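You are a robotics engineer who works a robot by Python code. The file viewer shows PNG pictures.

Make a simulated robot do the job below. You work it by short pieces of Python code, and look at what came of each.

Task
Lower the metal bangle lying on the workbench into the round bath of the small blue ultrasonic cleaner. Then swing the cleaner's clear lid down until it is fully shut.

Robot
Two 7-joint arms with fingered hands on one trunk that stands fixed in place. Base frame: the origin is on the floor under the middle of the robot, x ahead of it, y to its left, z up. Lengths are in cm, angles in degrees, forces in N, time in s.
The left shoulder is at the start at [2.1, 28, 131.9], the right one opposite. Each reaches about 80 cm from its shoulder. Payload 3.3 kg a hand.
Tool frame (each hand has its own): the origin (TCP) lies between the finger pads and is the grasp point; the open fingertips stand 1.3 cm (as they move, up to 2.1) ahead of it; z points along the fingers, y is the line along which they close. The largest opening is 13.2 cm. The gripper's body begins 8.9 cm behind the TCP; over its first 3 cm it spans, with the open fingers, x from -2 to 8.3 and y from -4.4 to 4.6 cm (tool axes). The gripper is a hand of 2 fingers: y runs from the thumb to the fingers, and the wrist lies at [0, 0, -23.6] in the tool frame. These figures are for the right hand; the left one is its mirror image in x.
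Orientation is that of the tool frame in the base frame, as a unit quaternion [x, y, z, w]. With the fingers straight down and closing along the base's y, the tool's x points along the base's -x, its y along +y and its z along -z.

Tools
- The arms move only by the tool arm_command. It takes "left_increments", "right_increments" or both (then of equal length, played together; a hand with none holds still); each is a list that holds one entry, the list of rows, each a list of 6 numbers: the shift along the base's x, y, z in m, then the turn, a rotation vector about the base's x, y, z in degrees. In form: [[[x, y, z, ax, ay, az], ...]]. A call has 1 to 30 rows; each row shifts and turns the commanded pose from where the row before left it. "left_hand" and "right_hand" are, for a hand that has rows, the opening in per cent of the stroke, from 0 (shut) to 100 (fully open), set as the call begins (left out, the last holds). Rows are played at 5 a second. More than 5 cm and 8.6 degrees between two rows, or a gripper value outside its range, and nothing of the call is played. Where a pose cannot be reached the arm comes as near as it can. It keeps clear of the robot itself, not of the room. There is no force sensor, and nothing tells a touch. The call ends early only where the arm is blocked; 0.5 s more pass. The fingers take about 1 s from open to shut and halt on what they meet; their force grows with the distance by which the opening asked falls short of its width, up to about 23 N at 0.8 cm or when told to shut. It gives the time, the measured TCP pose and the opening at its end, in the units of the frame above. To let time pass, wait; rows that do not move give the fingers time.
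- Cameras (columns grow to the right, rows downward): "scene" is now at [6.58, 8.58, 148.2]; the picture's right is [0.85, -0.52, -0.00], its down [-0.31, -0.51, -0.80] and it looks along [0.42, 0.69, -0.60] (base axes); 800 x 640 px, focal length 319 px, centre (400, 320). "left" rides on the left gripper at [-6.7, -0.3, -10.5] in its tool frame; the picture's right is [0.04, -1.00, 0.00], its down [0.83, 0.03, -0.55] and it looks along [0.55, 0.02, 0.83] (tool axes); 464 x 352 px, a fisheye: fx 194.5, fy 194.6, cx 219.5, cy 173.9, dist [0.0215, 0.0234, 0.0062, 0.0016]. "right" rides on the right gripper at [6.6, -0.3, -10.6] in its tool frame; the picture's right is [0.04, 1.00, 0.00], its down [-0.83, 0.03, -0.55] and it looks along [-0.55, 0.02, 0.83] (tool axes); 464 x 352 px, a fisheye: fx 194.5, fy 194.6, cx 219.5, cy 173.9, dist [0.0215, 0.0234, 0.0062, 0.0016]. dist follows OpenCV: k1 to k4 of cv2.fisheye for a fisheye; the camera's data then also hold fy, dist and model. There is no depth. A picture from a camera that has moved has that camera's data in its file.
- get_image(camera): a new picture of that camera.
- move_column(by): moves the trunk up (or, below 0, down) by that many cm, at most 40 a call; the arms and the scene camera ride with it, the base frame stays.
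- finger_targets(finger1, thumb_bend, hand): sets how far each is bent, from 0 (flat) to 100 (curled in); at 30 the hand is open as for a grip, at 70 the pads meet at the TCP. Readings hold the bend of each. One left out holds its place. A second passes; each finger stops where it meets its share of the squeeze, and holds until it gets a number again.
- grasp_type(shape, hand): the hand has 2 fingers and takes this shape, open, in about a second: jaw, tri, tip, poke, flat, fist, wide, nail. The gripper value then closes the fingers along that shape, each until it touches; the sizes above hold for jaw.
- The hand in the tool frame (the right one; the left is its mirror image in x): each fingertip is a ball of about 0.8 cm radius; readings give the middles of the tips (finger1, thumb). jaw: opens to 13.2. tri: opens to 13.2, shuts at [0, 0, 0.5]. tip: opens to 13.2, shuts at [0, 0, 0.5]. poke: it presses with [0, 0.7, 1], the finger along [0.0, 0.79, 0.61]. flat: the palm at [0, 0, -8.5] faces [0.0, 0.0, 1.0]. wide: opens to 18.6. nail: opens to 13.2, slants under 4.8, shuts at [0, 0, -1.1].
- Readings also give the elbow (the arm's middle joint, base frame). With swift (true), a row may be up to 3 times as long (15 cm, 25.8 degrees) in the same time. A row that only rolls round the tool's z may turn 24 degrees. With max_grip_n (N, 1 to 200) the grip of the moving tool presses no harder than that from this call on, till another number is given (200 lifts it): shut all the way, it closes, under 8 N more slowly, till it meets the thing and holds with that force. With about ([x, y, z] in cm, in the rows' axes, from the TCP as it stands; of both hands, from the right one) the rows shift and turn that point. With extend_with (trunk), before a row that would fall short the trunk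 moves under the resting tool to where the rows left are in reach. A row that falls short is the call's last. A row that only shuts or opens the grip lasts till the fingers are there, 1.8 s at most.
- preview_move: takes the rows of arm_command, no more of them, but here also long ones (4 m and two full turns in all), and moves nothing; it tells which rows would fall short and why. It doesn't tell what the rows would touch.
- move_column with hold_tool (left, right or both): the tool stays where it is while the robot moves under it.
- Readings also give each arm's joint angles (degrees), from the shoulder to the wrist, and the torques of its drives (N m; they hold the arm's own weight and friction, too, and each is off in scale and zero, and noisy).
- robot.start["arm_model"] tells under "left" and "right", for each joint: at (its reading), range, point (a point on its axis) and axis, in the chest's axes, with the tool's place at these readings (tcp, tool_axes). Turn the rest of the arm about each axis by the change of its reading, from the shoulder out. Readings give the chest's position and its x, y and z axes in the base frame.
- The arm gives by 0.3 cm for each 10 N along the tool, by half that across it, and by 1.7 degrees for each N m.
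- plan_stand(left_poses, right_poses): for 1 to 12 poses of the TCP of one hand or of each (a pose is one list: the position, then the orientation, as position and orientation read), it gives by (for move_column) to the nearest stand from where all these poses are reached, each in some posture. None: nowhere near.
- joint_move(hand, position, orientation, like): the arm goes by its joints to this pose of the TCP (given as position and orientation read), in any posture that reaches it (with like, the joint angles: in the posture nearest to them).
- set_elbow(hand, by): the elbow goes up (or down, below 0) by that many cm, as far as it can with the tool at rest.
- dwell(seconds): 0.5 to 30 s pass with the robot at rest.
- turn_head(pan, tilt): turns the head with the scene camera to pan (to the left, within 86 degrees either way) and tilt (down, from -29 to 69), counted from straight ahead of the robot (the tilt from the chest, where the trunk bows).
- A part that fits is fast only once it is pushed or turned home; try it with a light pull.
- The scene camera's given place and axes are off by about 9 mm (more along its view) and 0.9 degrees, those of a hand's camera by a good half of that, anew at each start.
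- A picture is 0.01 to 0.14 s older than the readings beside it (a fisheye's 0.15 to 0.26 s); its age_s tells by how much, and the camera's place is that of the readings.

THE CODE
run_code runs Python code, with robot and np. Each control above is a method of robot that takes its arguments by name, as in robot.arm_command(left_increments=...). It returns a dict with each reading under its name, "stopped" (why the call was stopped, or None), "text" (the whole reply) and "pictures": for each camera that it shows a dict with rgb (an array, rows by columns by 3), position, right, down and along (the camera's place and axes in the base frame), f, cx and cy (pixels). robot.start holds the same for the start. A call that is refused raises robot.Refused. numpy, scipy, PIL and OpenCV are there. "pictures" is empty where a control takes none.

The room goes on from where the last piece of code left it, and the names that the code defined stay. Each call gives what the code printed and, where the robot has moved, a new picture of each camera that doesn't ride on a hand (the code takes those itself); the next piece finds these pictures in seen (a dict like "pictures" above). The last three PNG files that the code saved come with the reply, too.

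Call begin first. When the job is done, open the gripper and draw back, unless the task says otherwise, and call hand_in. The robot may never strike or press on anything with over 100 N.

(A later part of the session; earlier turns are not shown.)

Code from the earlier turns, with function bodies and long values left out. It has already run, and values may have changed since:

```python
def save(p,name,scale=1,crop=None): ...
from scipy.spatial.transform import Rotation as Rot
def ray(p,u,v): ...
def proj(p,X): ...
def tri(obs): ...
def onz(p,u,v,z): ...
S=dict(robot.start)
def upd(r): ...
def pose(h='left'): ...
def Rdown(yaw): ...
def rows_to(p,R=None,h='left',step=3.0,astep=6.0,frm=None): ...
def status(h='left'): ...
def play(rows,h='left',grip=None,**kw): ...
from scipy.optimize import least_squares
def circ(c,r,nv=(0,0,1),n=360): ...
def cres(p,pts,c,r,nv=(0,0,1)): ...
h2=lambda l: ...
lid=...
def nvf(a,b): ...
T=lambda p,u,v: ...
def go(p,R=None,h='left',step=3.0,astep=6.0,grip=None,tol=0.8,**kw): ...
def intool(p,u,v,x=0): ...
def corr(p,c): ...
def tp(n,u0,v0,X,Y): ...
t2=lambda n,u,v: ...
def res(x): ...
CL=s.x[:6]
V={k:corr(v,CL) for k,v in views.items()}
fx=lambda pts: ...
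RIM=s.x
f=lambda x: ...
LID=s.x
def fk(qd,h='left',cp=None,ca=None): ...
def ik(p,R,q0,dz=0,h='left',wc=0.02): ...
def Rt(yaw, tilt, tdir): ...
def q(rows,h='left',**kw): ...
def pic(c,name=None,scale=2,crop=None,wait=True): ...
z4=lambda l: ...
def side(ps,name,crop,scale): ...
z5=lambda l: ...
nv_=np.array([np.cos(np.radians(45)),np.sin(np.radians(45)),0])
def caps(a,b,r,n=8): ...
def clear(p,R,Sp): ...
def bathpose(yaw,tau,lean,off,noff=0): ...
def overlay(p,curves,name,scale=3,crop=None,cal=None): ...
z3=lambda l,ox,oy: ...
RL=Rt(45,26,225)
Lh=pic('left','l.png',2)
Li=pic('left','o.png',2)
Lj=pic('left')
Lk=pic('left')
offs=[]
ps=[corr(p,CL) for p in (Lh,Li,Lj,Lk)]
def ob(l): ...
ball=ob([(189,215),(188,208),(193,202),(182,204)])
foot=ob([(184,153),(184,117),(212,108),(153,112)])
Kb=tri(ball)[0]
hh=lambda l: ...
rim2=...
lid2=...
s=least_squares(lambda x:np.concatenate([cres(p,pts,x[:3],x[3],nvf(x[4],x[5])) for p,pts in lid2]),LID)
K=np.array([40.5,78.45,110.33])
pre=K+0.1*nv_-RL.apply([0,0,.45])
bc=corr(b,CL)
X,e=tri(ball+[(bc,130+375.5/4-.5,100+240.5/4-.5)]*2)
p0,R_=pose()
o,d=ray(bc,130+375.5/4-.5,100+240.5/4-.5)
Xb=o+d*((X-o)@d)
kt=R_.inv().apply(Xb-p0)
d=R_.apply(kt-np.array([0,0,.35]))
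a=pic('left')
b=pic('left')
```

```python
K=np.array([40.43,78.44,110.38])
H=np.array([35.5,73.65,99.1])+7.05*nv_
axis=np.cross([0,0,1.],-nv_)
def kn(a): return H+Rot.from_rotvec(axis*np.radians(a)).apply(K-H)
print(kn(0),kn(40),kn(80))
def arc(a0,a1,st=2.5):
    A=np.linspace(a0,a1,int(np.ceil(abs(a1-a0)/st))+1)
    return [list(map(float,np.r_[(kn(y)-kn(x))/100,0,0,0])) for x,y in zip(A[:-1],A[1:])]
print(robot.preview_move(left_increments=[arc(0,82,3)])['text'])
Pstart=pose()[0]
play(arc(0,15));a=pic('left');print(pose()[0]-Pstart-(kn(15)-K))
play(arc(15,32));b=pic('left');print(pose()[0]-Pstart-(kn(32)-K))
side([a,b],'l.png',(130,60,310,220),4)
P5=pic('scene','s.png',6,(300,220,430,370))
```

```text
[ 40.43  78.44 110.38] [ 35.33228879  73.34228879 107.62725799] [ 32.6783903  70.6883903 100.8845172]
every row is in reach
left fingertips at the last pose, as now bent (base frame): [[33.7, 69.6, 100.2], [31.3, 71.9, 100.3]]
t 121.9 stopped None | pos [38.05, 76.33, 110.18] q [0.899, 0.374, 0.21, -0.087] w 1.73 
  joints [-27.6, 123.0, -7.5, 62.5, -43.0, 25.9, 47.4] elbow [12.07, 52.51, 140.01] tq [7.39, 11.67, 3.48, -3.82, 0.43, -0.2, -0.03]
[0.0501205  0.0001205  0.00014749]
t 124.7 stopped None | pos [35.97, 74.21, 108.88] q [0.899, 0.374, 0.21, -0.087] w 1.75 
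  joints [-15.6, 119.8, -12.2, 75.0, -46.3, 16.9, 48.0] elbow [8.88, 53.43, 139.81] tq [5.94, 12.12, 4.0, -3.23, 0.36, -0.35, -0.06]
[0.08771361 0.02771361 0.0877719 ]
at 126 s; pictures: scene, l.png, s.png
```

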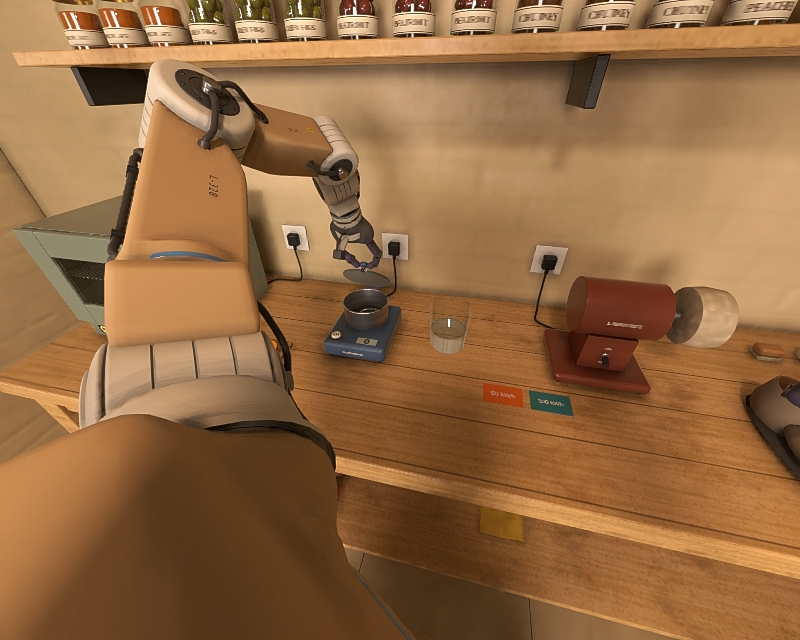

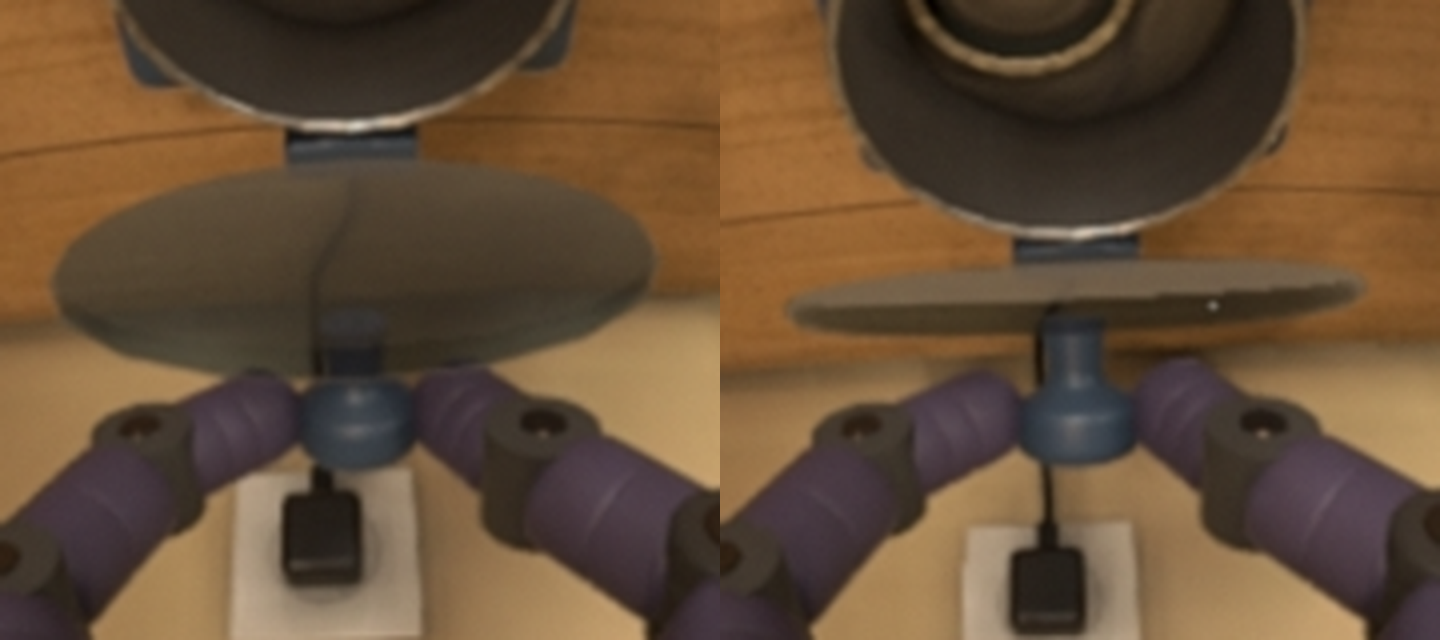

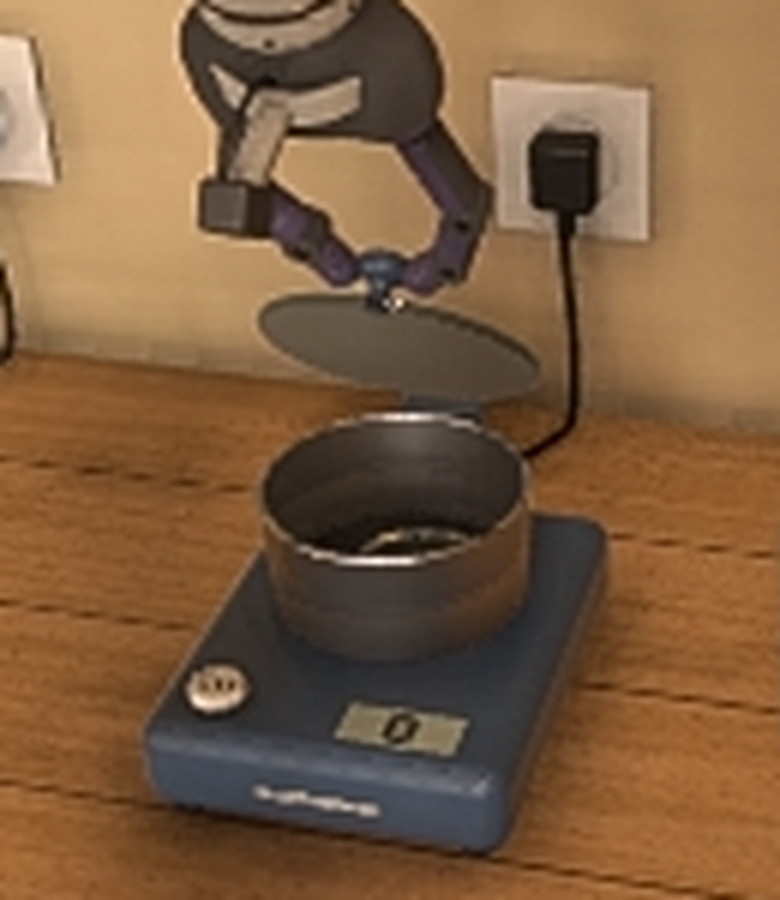

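```python
def arc2(a0,a1,dt):
    rows=arc(a0,a1);n=len(rows)
    return [r_[:3]+list(map(float,axis*dt/n)) for r_ in rows]
ab=lambda:list(map(float,pose()[1].apply([0,0,.45])))
play(arc2(32,54,-7),about=ab());a=pic('left');print(pose()[0]-Pstart-(kn(54)-K))
play(arc2(54,72,-5),about=ab());b=pic('left');print(pose()[0]-Pstart-(kn(72)-K))
side([a,b],'l.png',(130,60,310,260),4)
P5=pic('scene','s.png',6,(300,220,430,370))
```

```text
t 127.8 stopped None | pos [33.77, 72.06, 105.88] q [0.91, 0.379, 0.155, -0.063] w 1.75 
  joints [-17.8, 119.0, -12.2, 76.2, -48.7, 20.5, 48.3] elbow [9.03, 53.8, 139.99] tq [6.39, 12.02, 4.33, -3.03, 0.42, -0.2, -0.04]
[0.0912834  0.0712834  0.08291533]
t 130.3 stopped None | pos [32.77, 70.97, 102.74] q [0.916, 0.38, 0.117, -0.048] w 1.72 
  joints [-24.1, 117.9, -10.1, 74.6, -48.1, 23.2, 48.5] elbow [10.2, 54.01, 138.37] tq [7.06, 10.97, 3.29, -2.88, 0.21, -0.52, -0.05]
[0.1693393  0.0693393  0.07255121]
at 131 s; pictures: scene, l.png, s.png
```

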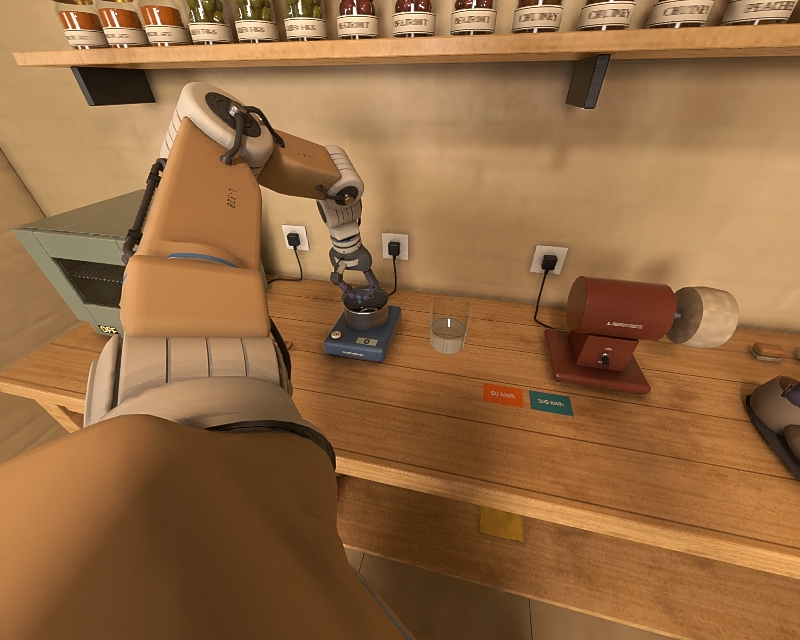

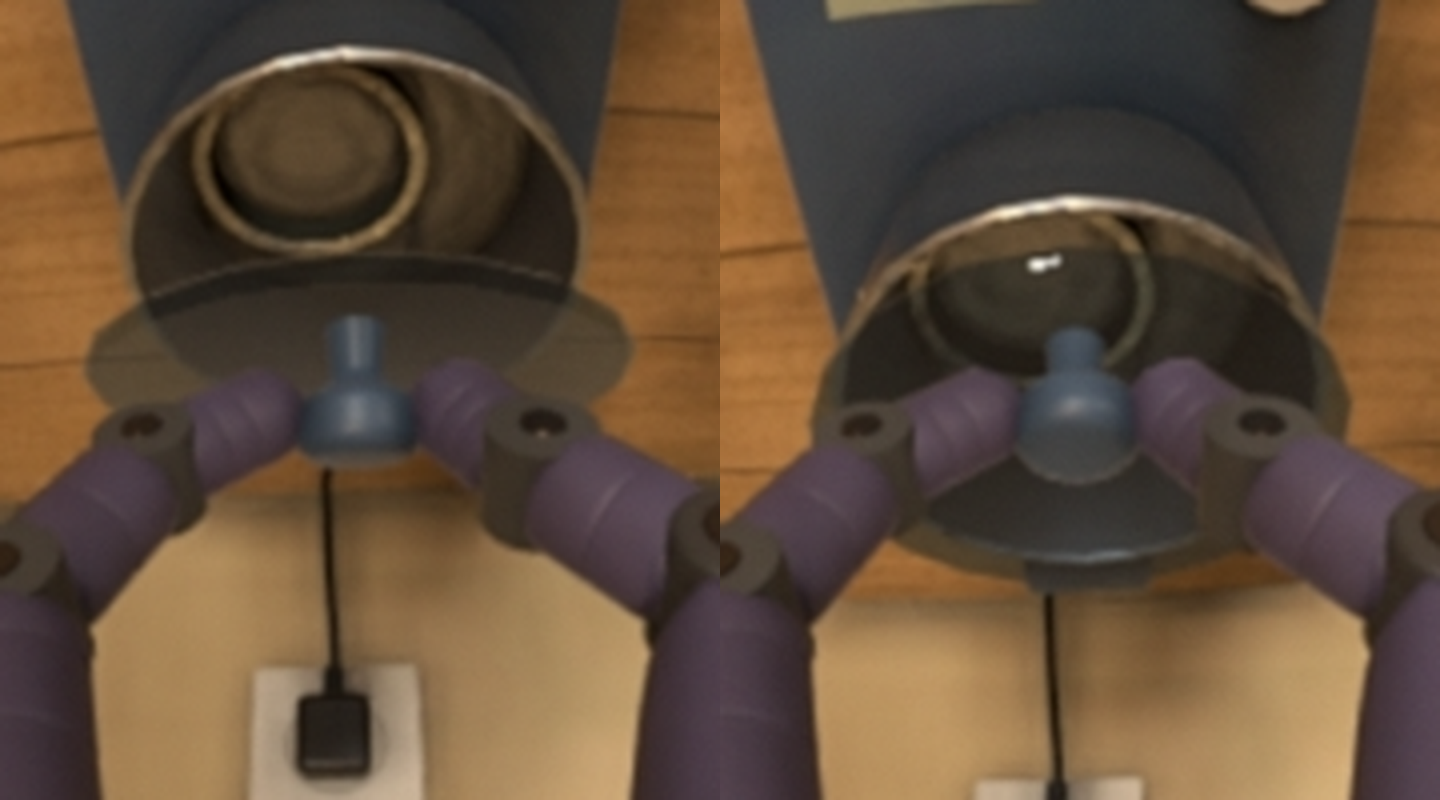

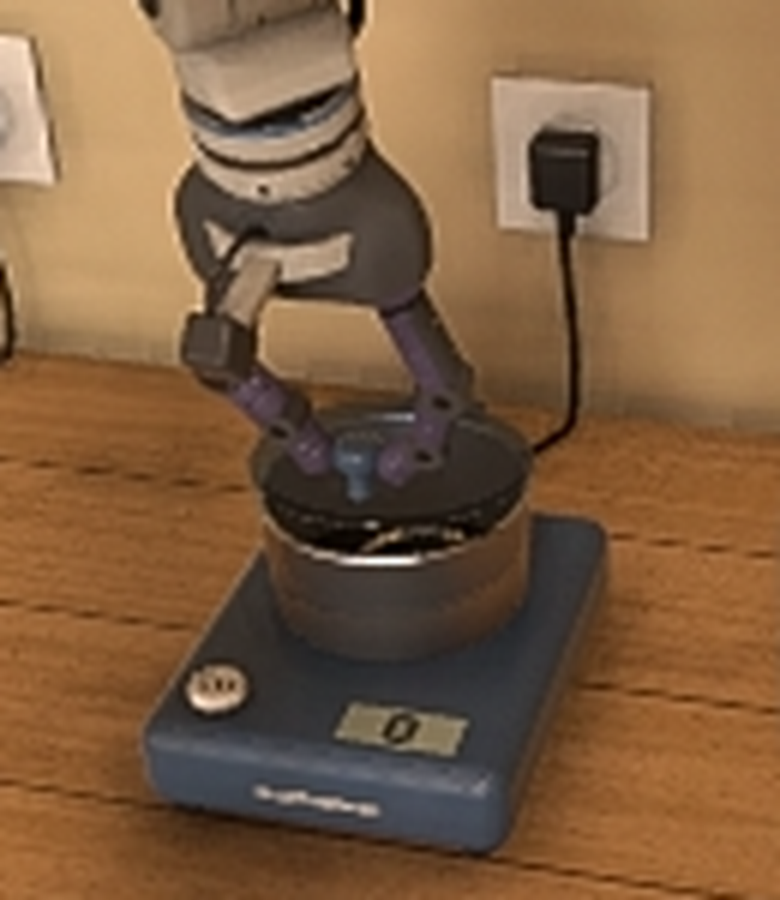

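```python
ang=72;ims=[]
for nx in (77,79,80.5,82,83.5):
    r=q(arc(ang,nx,1.5)+[[0]*6]);ang=nx
    ims.append(pic('left'))
    print(ang,(pose()[0]-Pstart-(kn(ang)-K)).round(2),S['left_position'],S['left_gripper_width'],S['left_joint torques'],r['stopped'])
    if r['stopped'] or S['left_joint torques'][1]<9.3:break
side(ims[-3:],'l.png',(140,80,300,230),3)
P5=pic('scene','s.png',8,(315,260,415,370))
```

```text
77 [ 0.25 -0.01  0.  ] [32.67, 70.72, 101.7] 1.71 [6.38, 11.52, 3.36, -3.26, 0.11, -0.49, -0.02] None
79 [0.23 0.09 0.18] [32.59, 70.76, 101.49] 1.71 [6.14, 10.1, 3.24, -2.36, 0.12, -0.1, -0.04] None
80.5 [0.31 0.11 0.29] [32.64, 70.75, 101.31] 1.78 [4.45, 9.07, 2.56, -1.64, 0.01, 0.08, 0.0] None
at 136 s; pictures: scene, l.png, s.png
```

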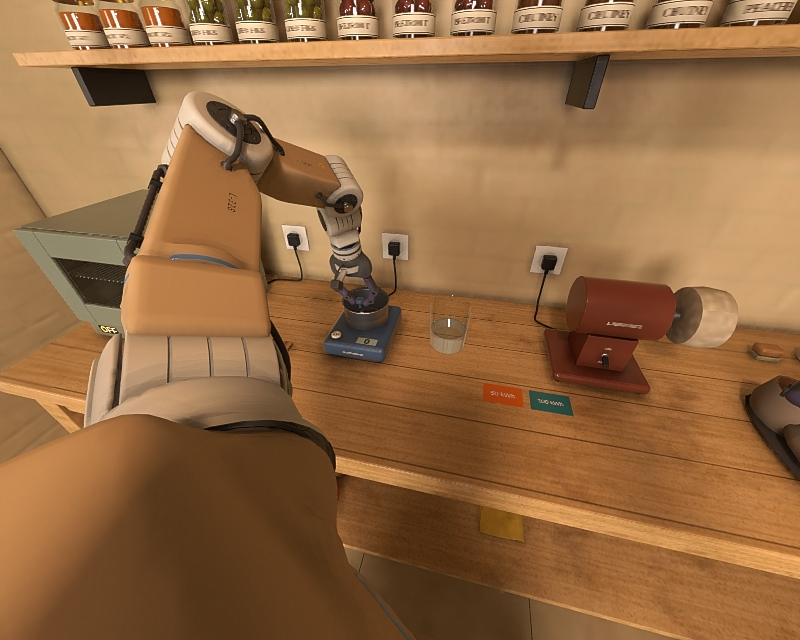

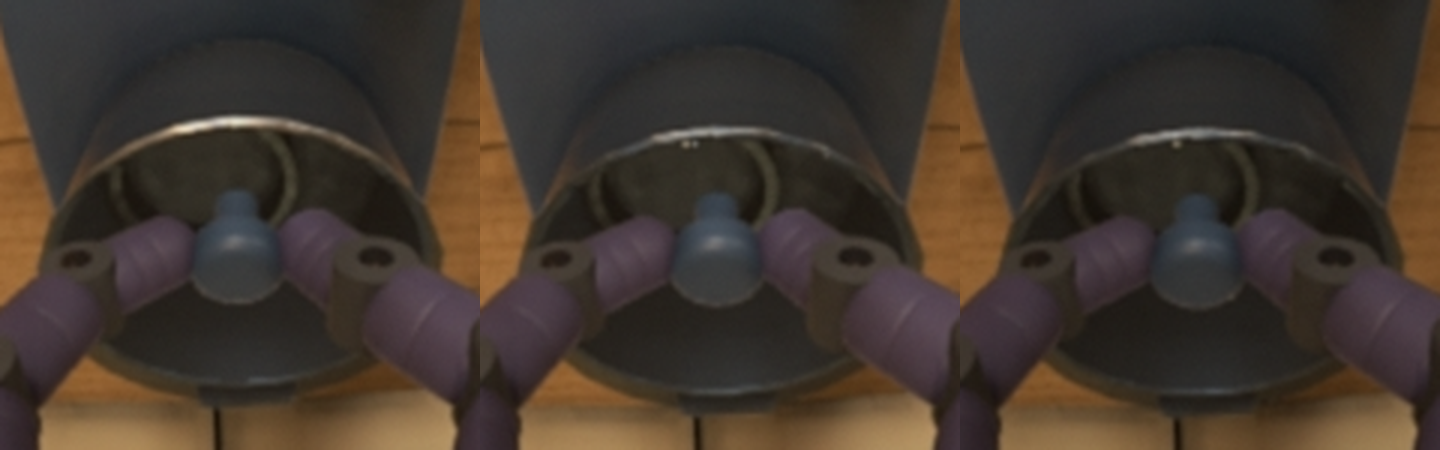

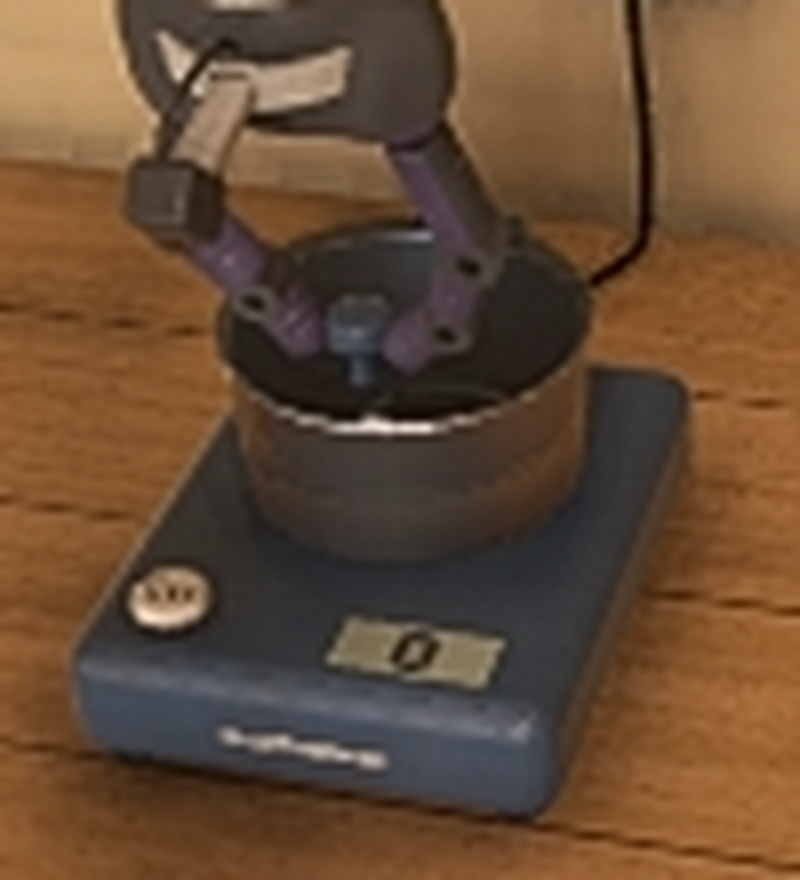

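```python
r=q([[0]*6]*5,left_hand=36);status()
p0,R_=pose()
go(p0+[0,0,5],R_,step=1)
r=q([[0]*6]*4,left_hand=100)
a=pic('left','l.png',2)
# low view from the front: camera about level with the rim
Rv=Rt(45,48,225)
pv=np.array([35.5,73.65,103.5])-10.5*nv_
rows=rows_to(pv,Rv,step=1.5,astep=4)
print(robot.preview_move(left_increments=[rows])['text'])
print('camera would be at',pv+Rv.apply([-6.7,-.3,-10.5]))
P5=pic('scene','s.png',8,(315,260,415,370))
```

```text
t 137.7 stopped None | pos [32.54, 70.81, 100.98] q [0.916, 0.381, 0.116, -0.049] w 4.79 
  joints [-25.0, 116.2, -9.9, 76.0, -47.0, 20.7, 49.1] elbow [9.97, 54.17, 137.39] tq [6.68, 11.21, 3.87, -2.51, 0.22, -0.16, -0.02]
t 139.1 stopped None | pos [32.53, 70.7, 106.1] q [0.916, 0.381, 0.116, -0.049] w 4.79 
  joints [-18.7, 120.6, -11.9, 75.3, -51.9, 25.7, 47.4] elbow [9.76, 53.49, 140.16] tq [6.12, 11.77, 3.95, -3.03, 0.28, -0.06, -0.06]
every row is in reach
left fingertips at the last pose, as now bent (base frame): [[33.5, 61.3, 103.1], [22.9, 71.8, 103.1]]
camera would be at [ 19.17559445  57.74985852 105.54680104]
at 142 s; pictures: scene, l.png, s.png
```

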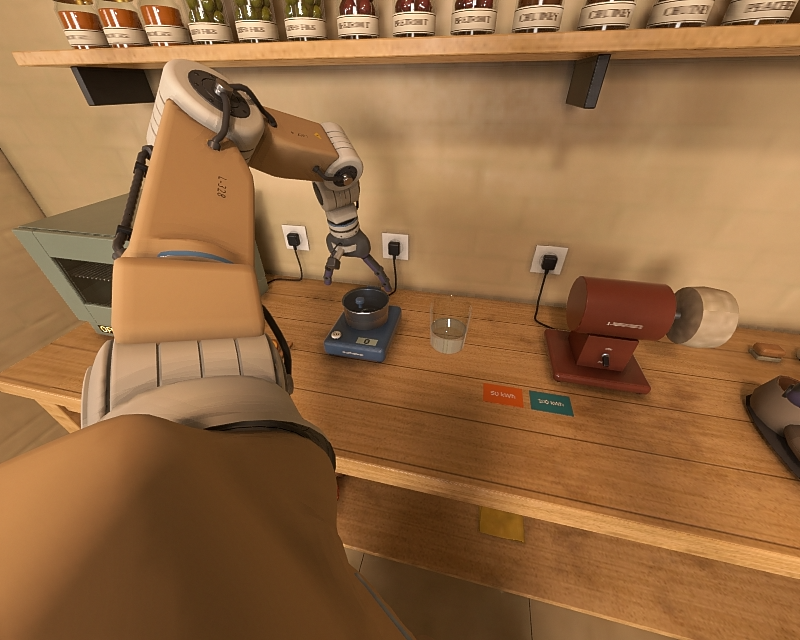

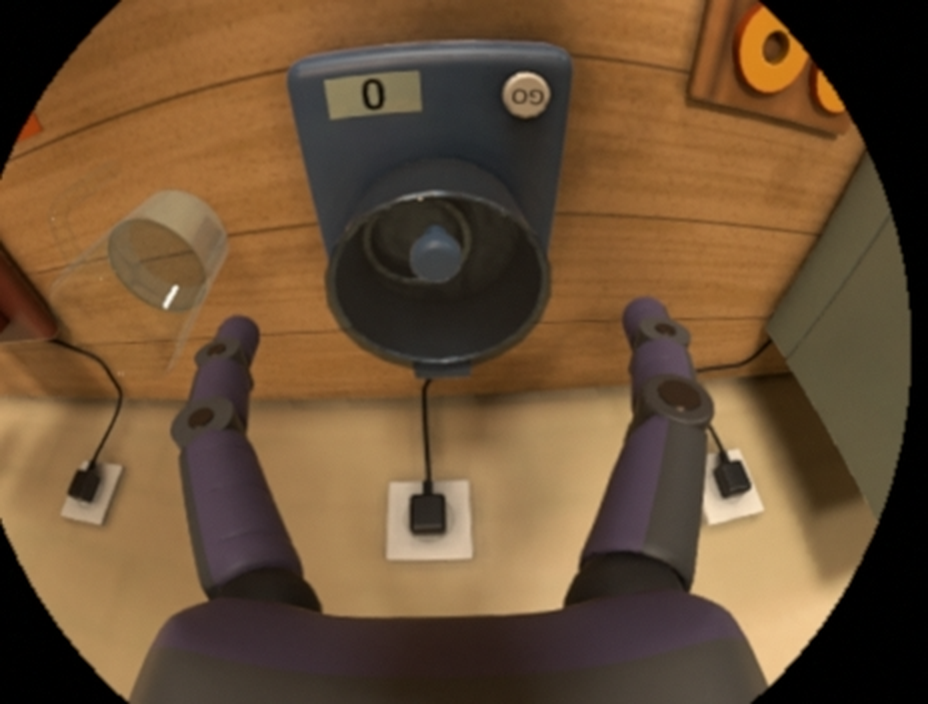

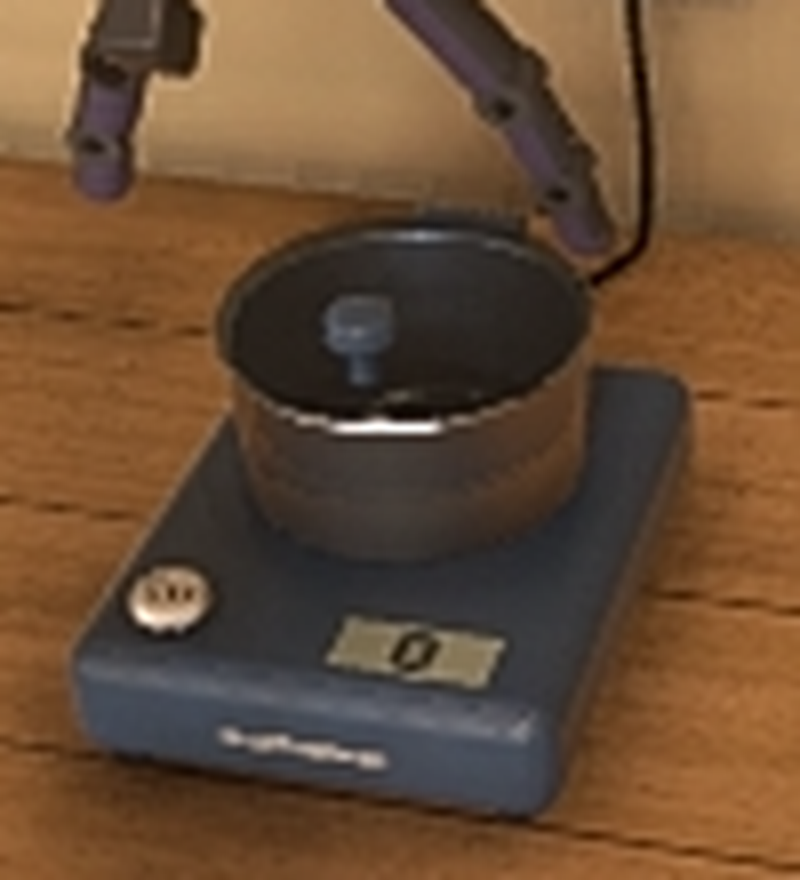

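```python
pv=np.array([35.5,73.65,107])-12*nv_
go(pv,pose()[1],step=1.5)
Rv=Rt(45,42,225)
print(robot.preview_move(left_increments=[rows_to(pv,Rv,astep=3)])['text'])
go(pv,Rv,astep=3)
go(pv+[0,0,-7],Rv,step=1.2)
Lz=pic('left','l.png',2)
u,v=proj(corr(Lz,CL),[35.5-2,73.65-2,99])[0].astype(int)
save(Lz,'o.png',7,(u-70,v-45,u+70,v+45));print(Lz['position'])
```

```text
t 143.5 stopped None | pos [27.08, 64.97, 106.95] q [0.916, 0.38, 0.117, -0.05] w 13.18 
  joints [9.9, 121.6, -28.6, 101.7, -57.0, 15.0, 55.3] elbow [2.17, 53.28, 142.11] tq [3.88, 11.05, 4.92, -2.29, 0.13, -0.11, -0.07]
every row is in reach
left fingertips at the last pose, as now bent (base frame): [[32.3, 60.4, 106.6], [21.8, 70.9, 106.6]]
t 146.2 stopped None | pos [26.93, 65.18, 106.99] q [0.863, 0.359, 0.328, -0.137] w 13.18 
  joints [33.5, 125.5, -57.4, 128.8, -36.8, -25.0, 58.6] elbow [-4.78, 53.06, 141.0] tq [1.75, 9.11, 4.57, -1.59, 0.52, -0.41, -0.05]
t 147.8 stopped None | pos [26.97, 65.4, 100.09] q [0.862, 0.358, 0.331, -0.138] w 13.18 
  joints [33.4, 116.3, -70.8, 125.5, -24.0, -35.4, 50.1] elbow [-2.74, 55.65, 137.07] tq [1.65, 9.44, 4.49, -0.38, 0.6, -0.4, -0.04]
[ 18.17  57.07 103.4 ]
at 148 s; pictures: scene, l.png, o.png
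```

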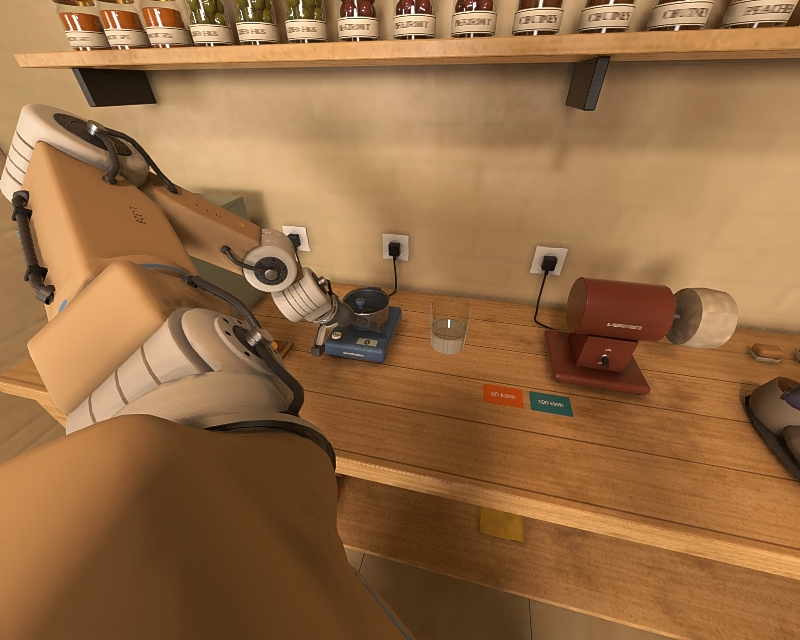

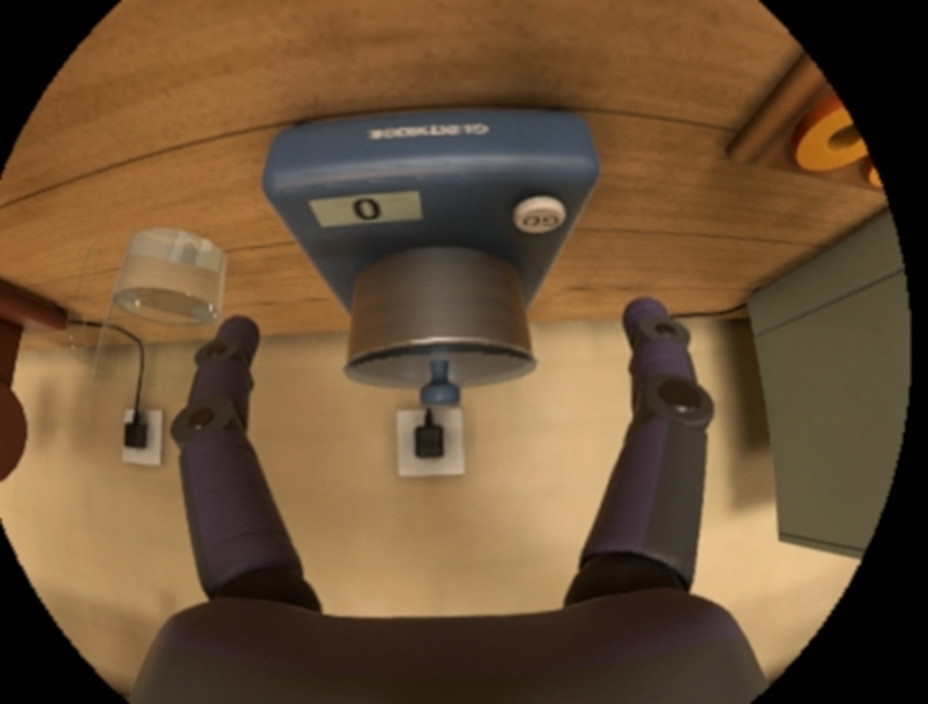

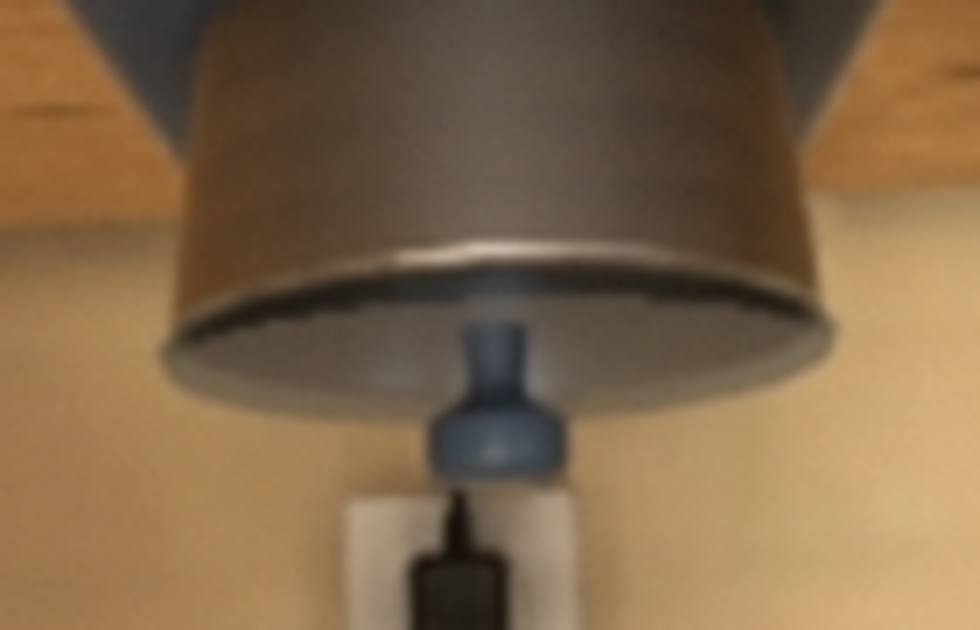

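```python
Rv2=Rt(45,60,225)
pv2=np.array([35.5,73.65,99.9])-8*nv_
print(pv2+Rv2.apply([-6.7,-.3,-10.5]))
pr=robot.preview_move(left_increments=[rows_to(pv2,Rv2,astep=3)])['text'];print(pr)
if pr.startswith('every row'):
    go(pv2,Rv2,astep=2.5)
    Ly=pic('left','l.png',2)
    u,v=proj(corr(Ly,CL),[35.5-2,73.65-2,99])[0].astype(int)
    save(Ly,'o.png',7,(u-75,v-40,u+75,v+40));print(corr(Ly,CL)['position'])
```

```text
[20.83229542 59.40655949 99.34762979]
every row is in reach
left fingertips at the last pose, as now bent (base frame): [[35.3, 63.0, 99.5], [24.8, 73.6, 99.5]]
t 150.1 stopped None | pos [29.75, 67.73, 99.83] q [0.801, 0.33, 0.461, -0.191] w 13.18 
  joints [32.8, 107.2, -91.2, 121.1, 25.0, -50.4, 18.6] elbow [-0.79, 56.5, 132.8] tq [1.46, 9.03, 3.61, 0.45, 0.98, -0.33, -0.03]
[20.03341956 58.58825066 99.55071134]
at 151 s; pictures: scene, l.png, o.png
```

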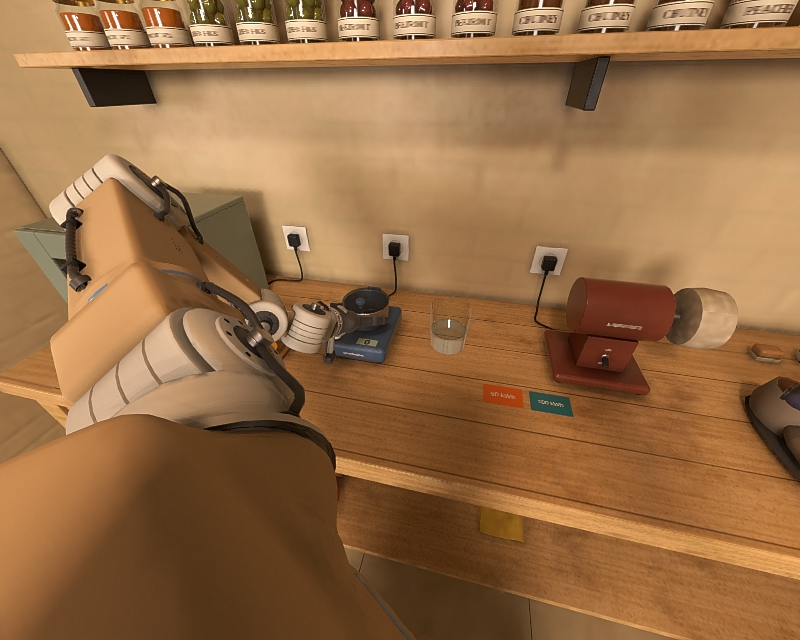

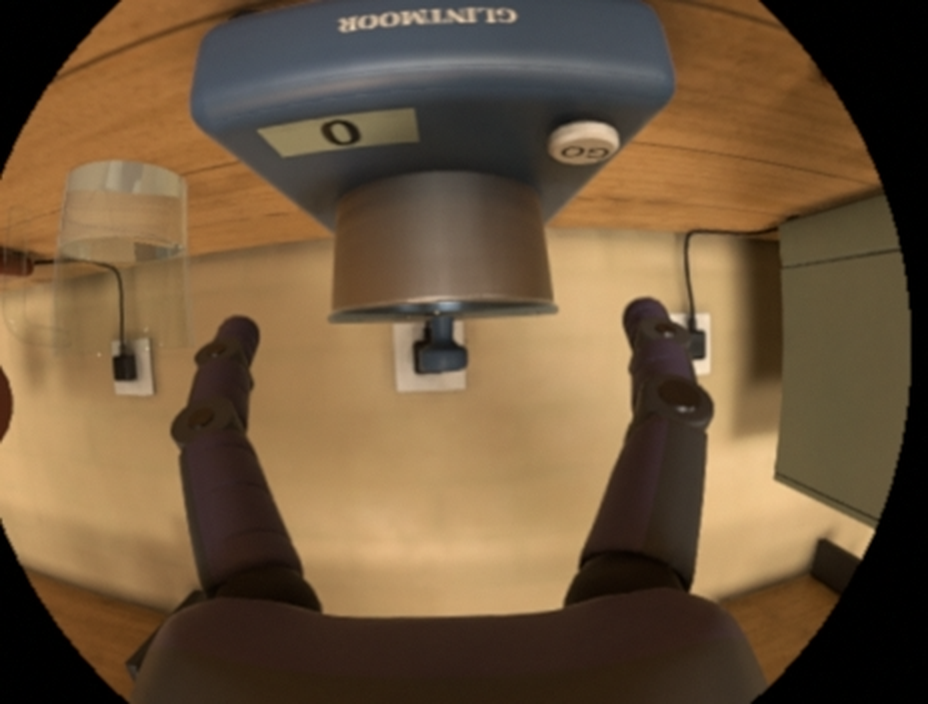

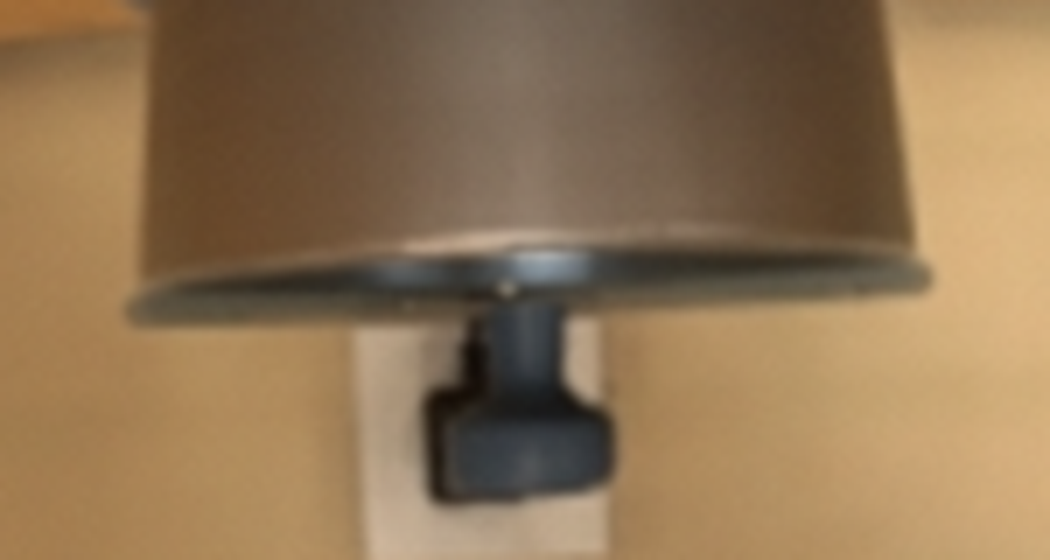

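```python
go(np.array([35.5,73.65,108])-10*nv_,Rt(45,38,225),step=1.5,astep=3)
go([28,60,113],Rt(45,10,225),step=1.5,astep=3)
Lx=pic('left','l.png',2)
P5=pic('scene','s.png',5,(300,240,520,420))
```

```text
t 152.8 stopped None | pos [28.34, 66.8, 108.01] q [0.874, 0.361, 0.302, -0.124] w 13.18 
  joints [34.2, 121.9, -50.3, 120.6, -45.6, -16.0, 57.1] elbow [-3.49, 54.14, 140.05] tq [1.53, 8.56, 5.32, -1.64, 0.41, -0.42, -0.03]
t 155.2 stopped None | pos [28.25, 59.92, 113.04] q [0.92, 0.381, 0.083, -0.035] w 13.18 
  joints [5.5, 126.1, -11.1, 102.7, -70.2, 24.9, 59.8] elbow [3.44, 51.88, 144.47] tq [4.36, 10.32, 4.69, -2.67, 0.01, -0.05, 0.02]
at 156 s; pictures: scene, l.png, s.png
```

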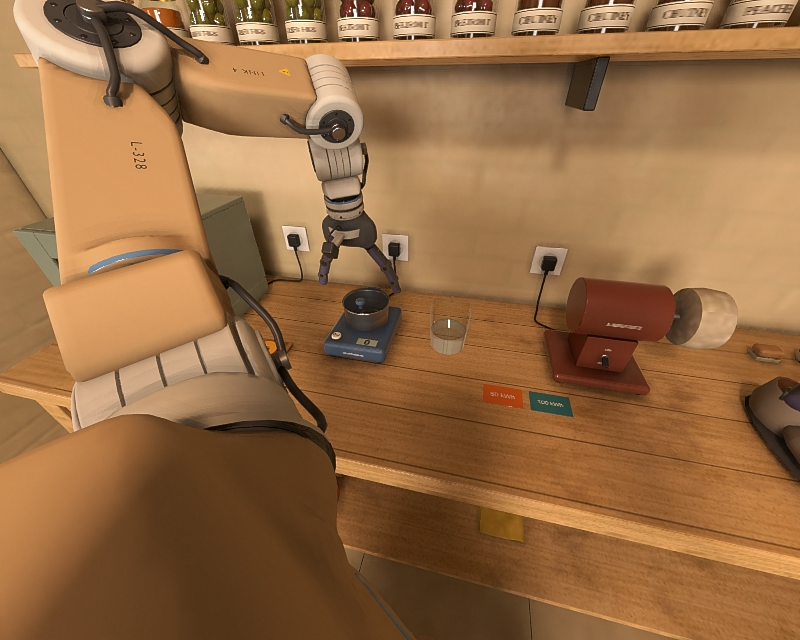

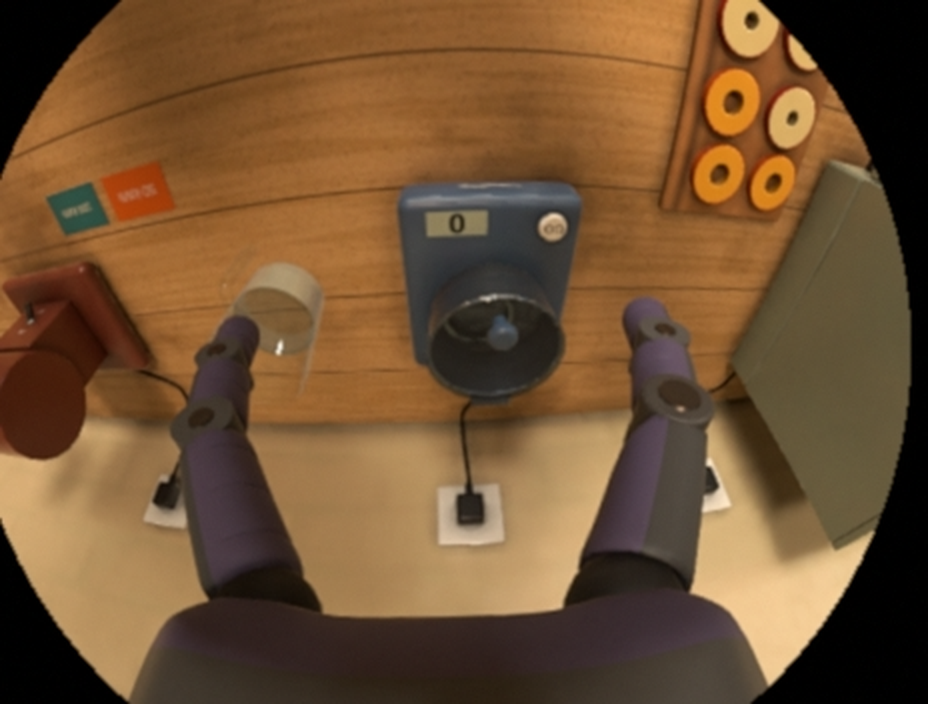

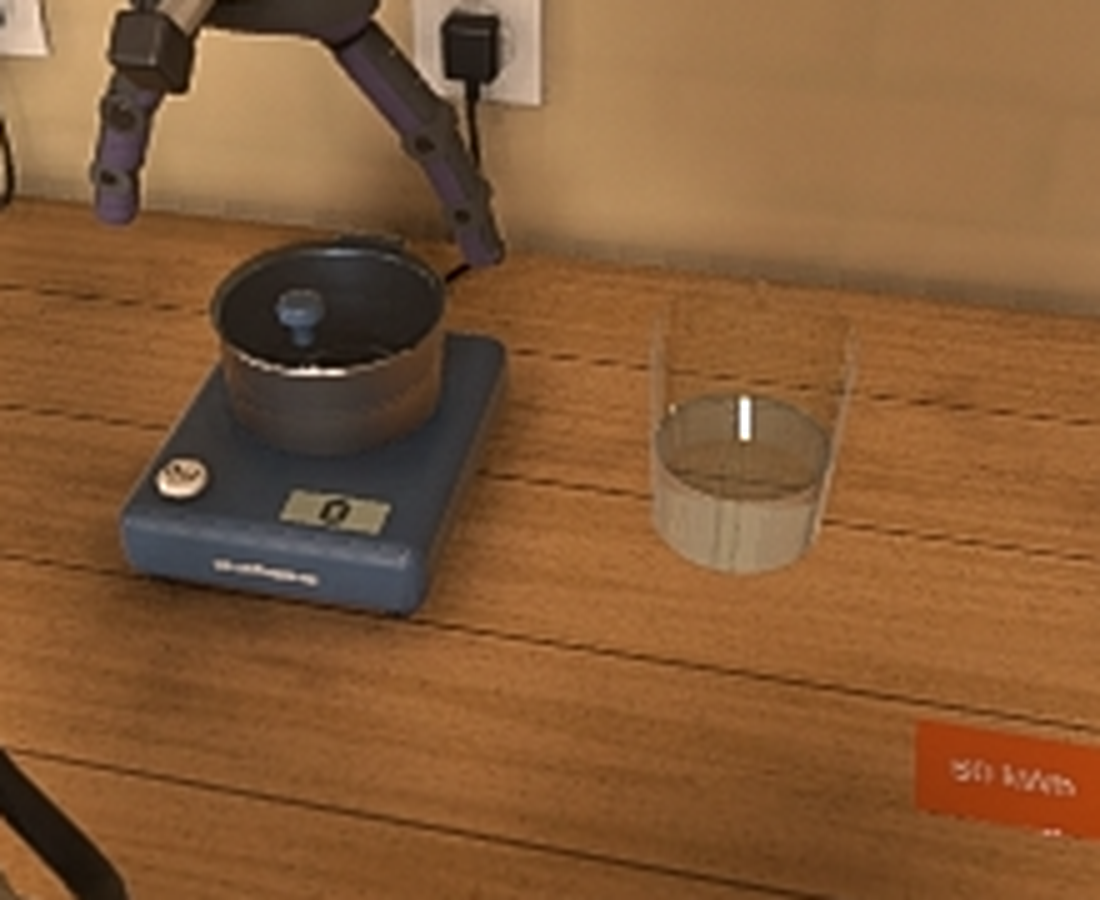

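Request:
hand_in()

```text
Handed in.
```

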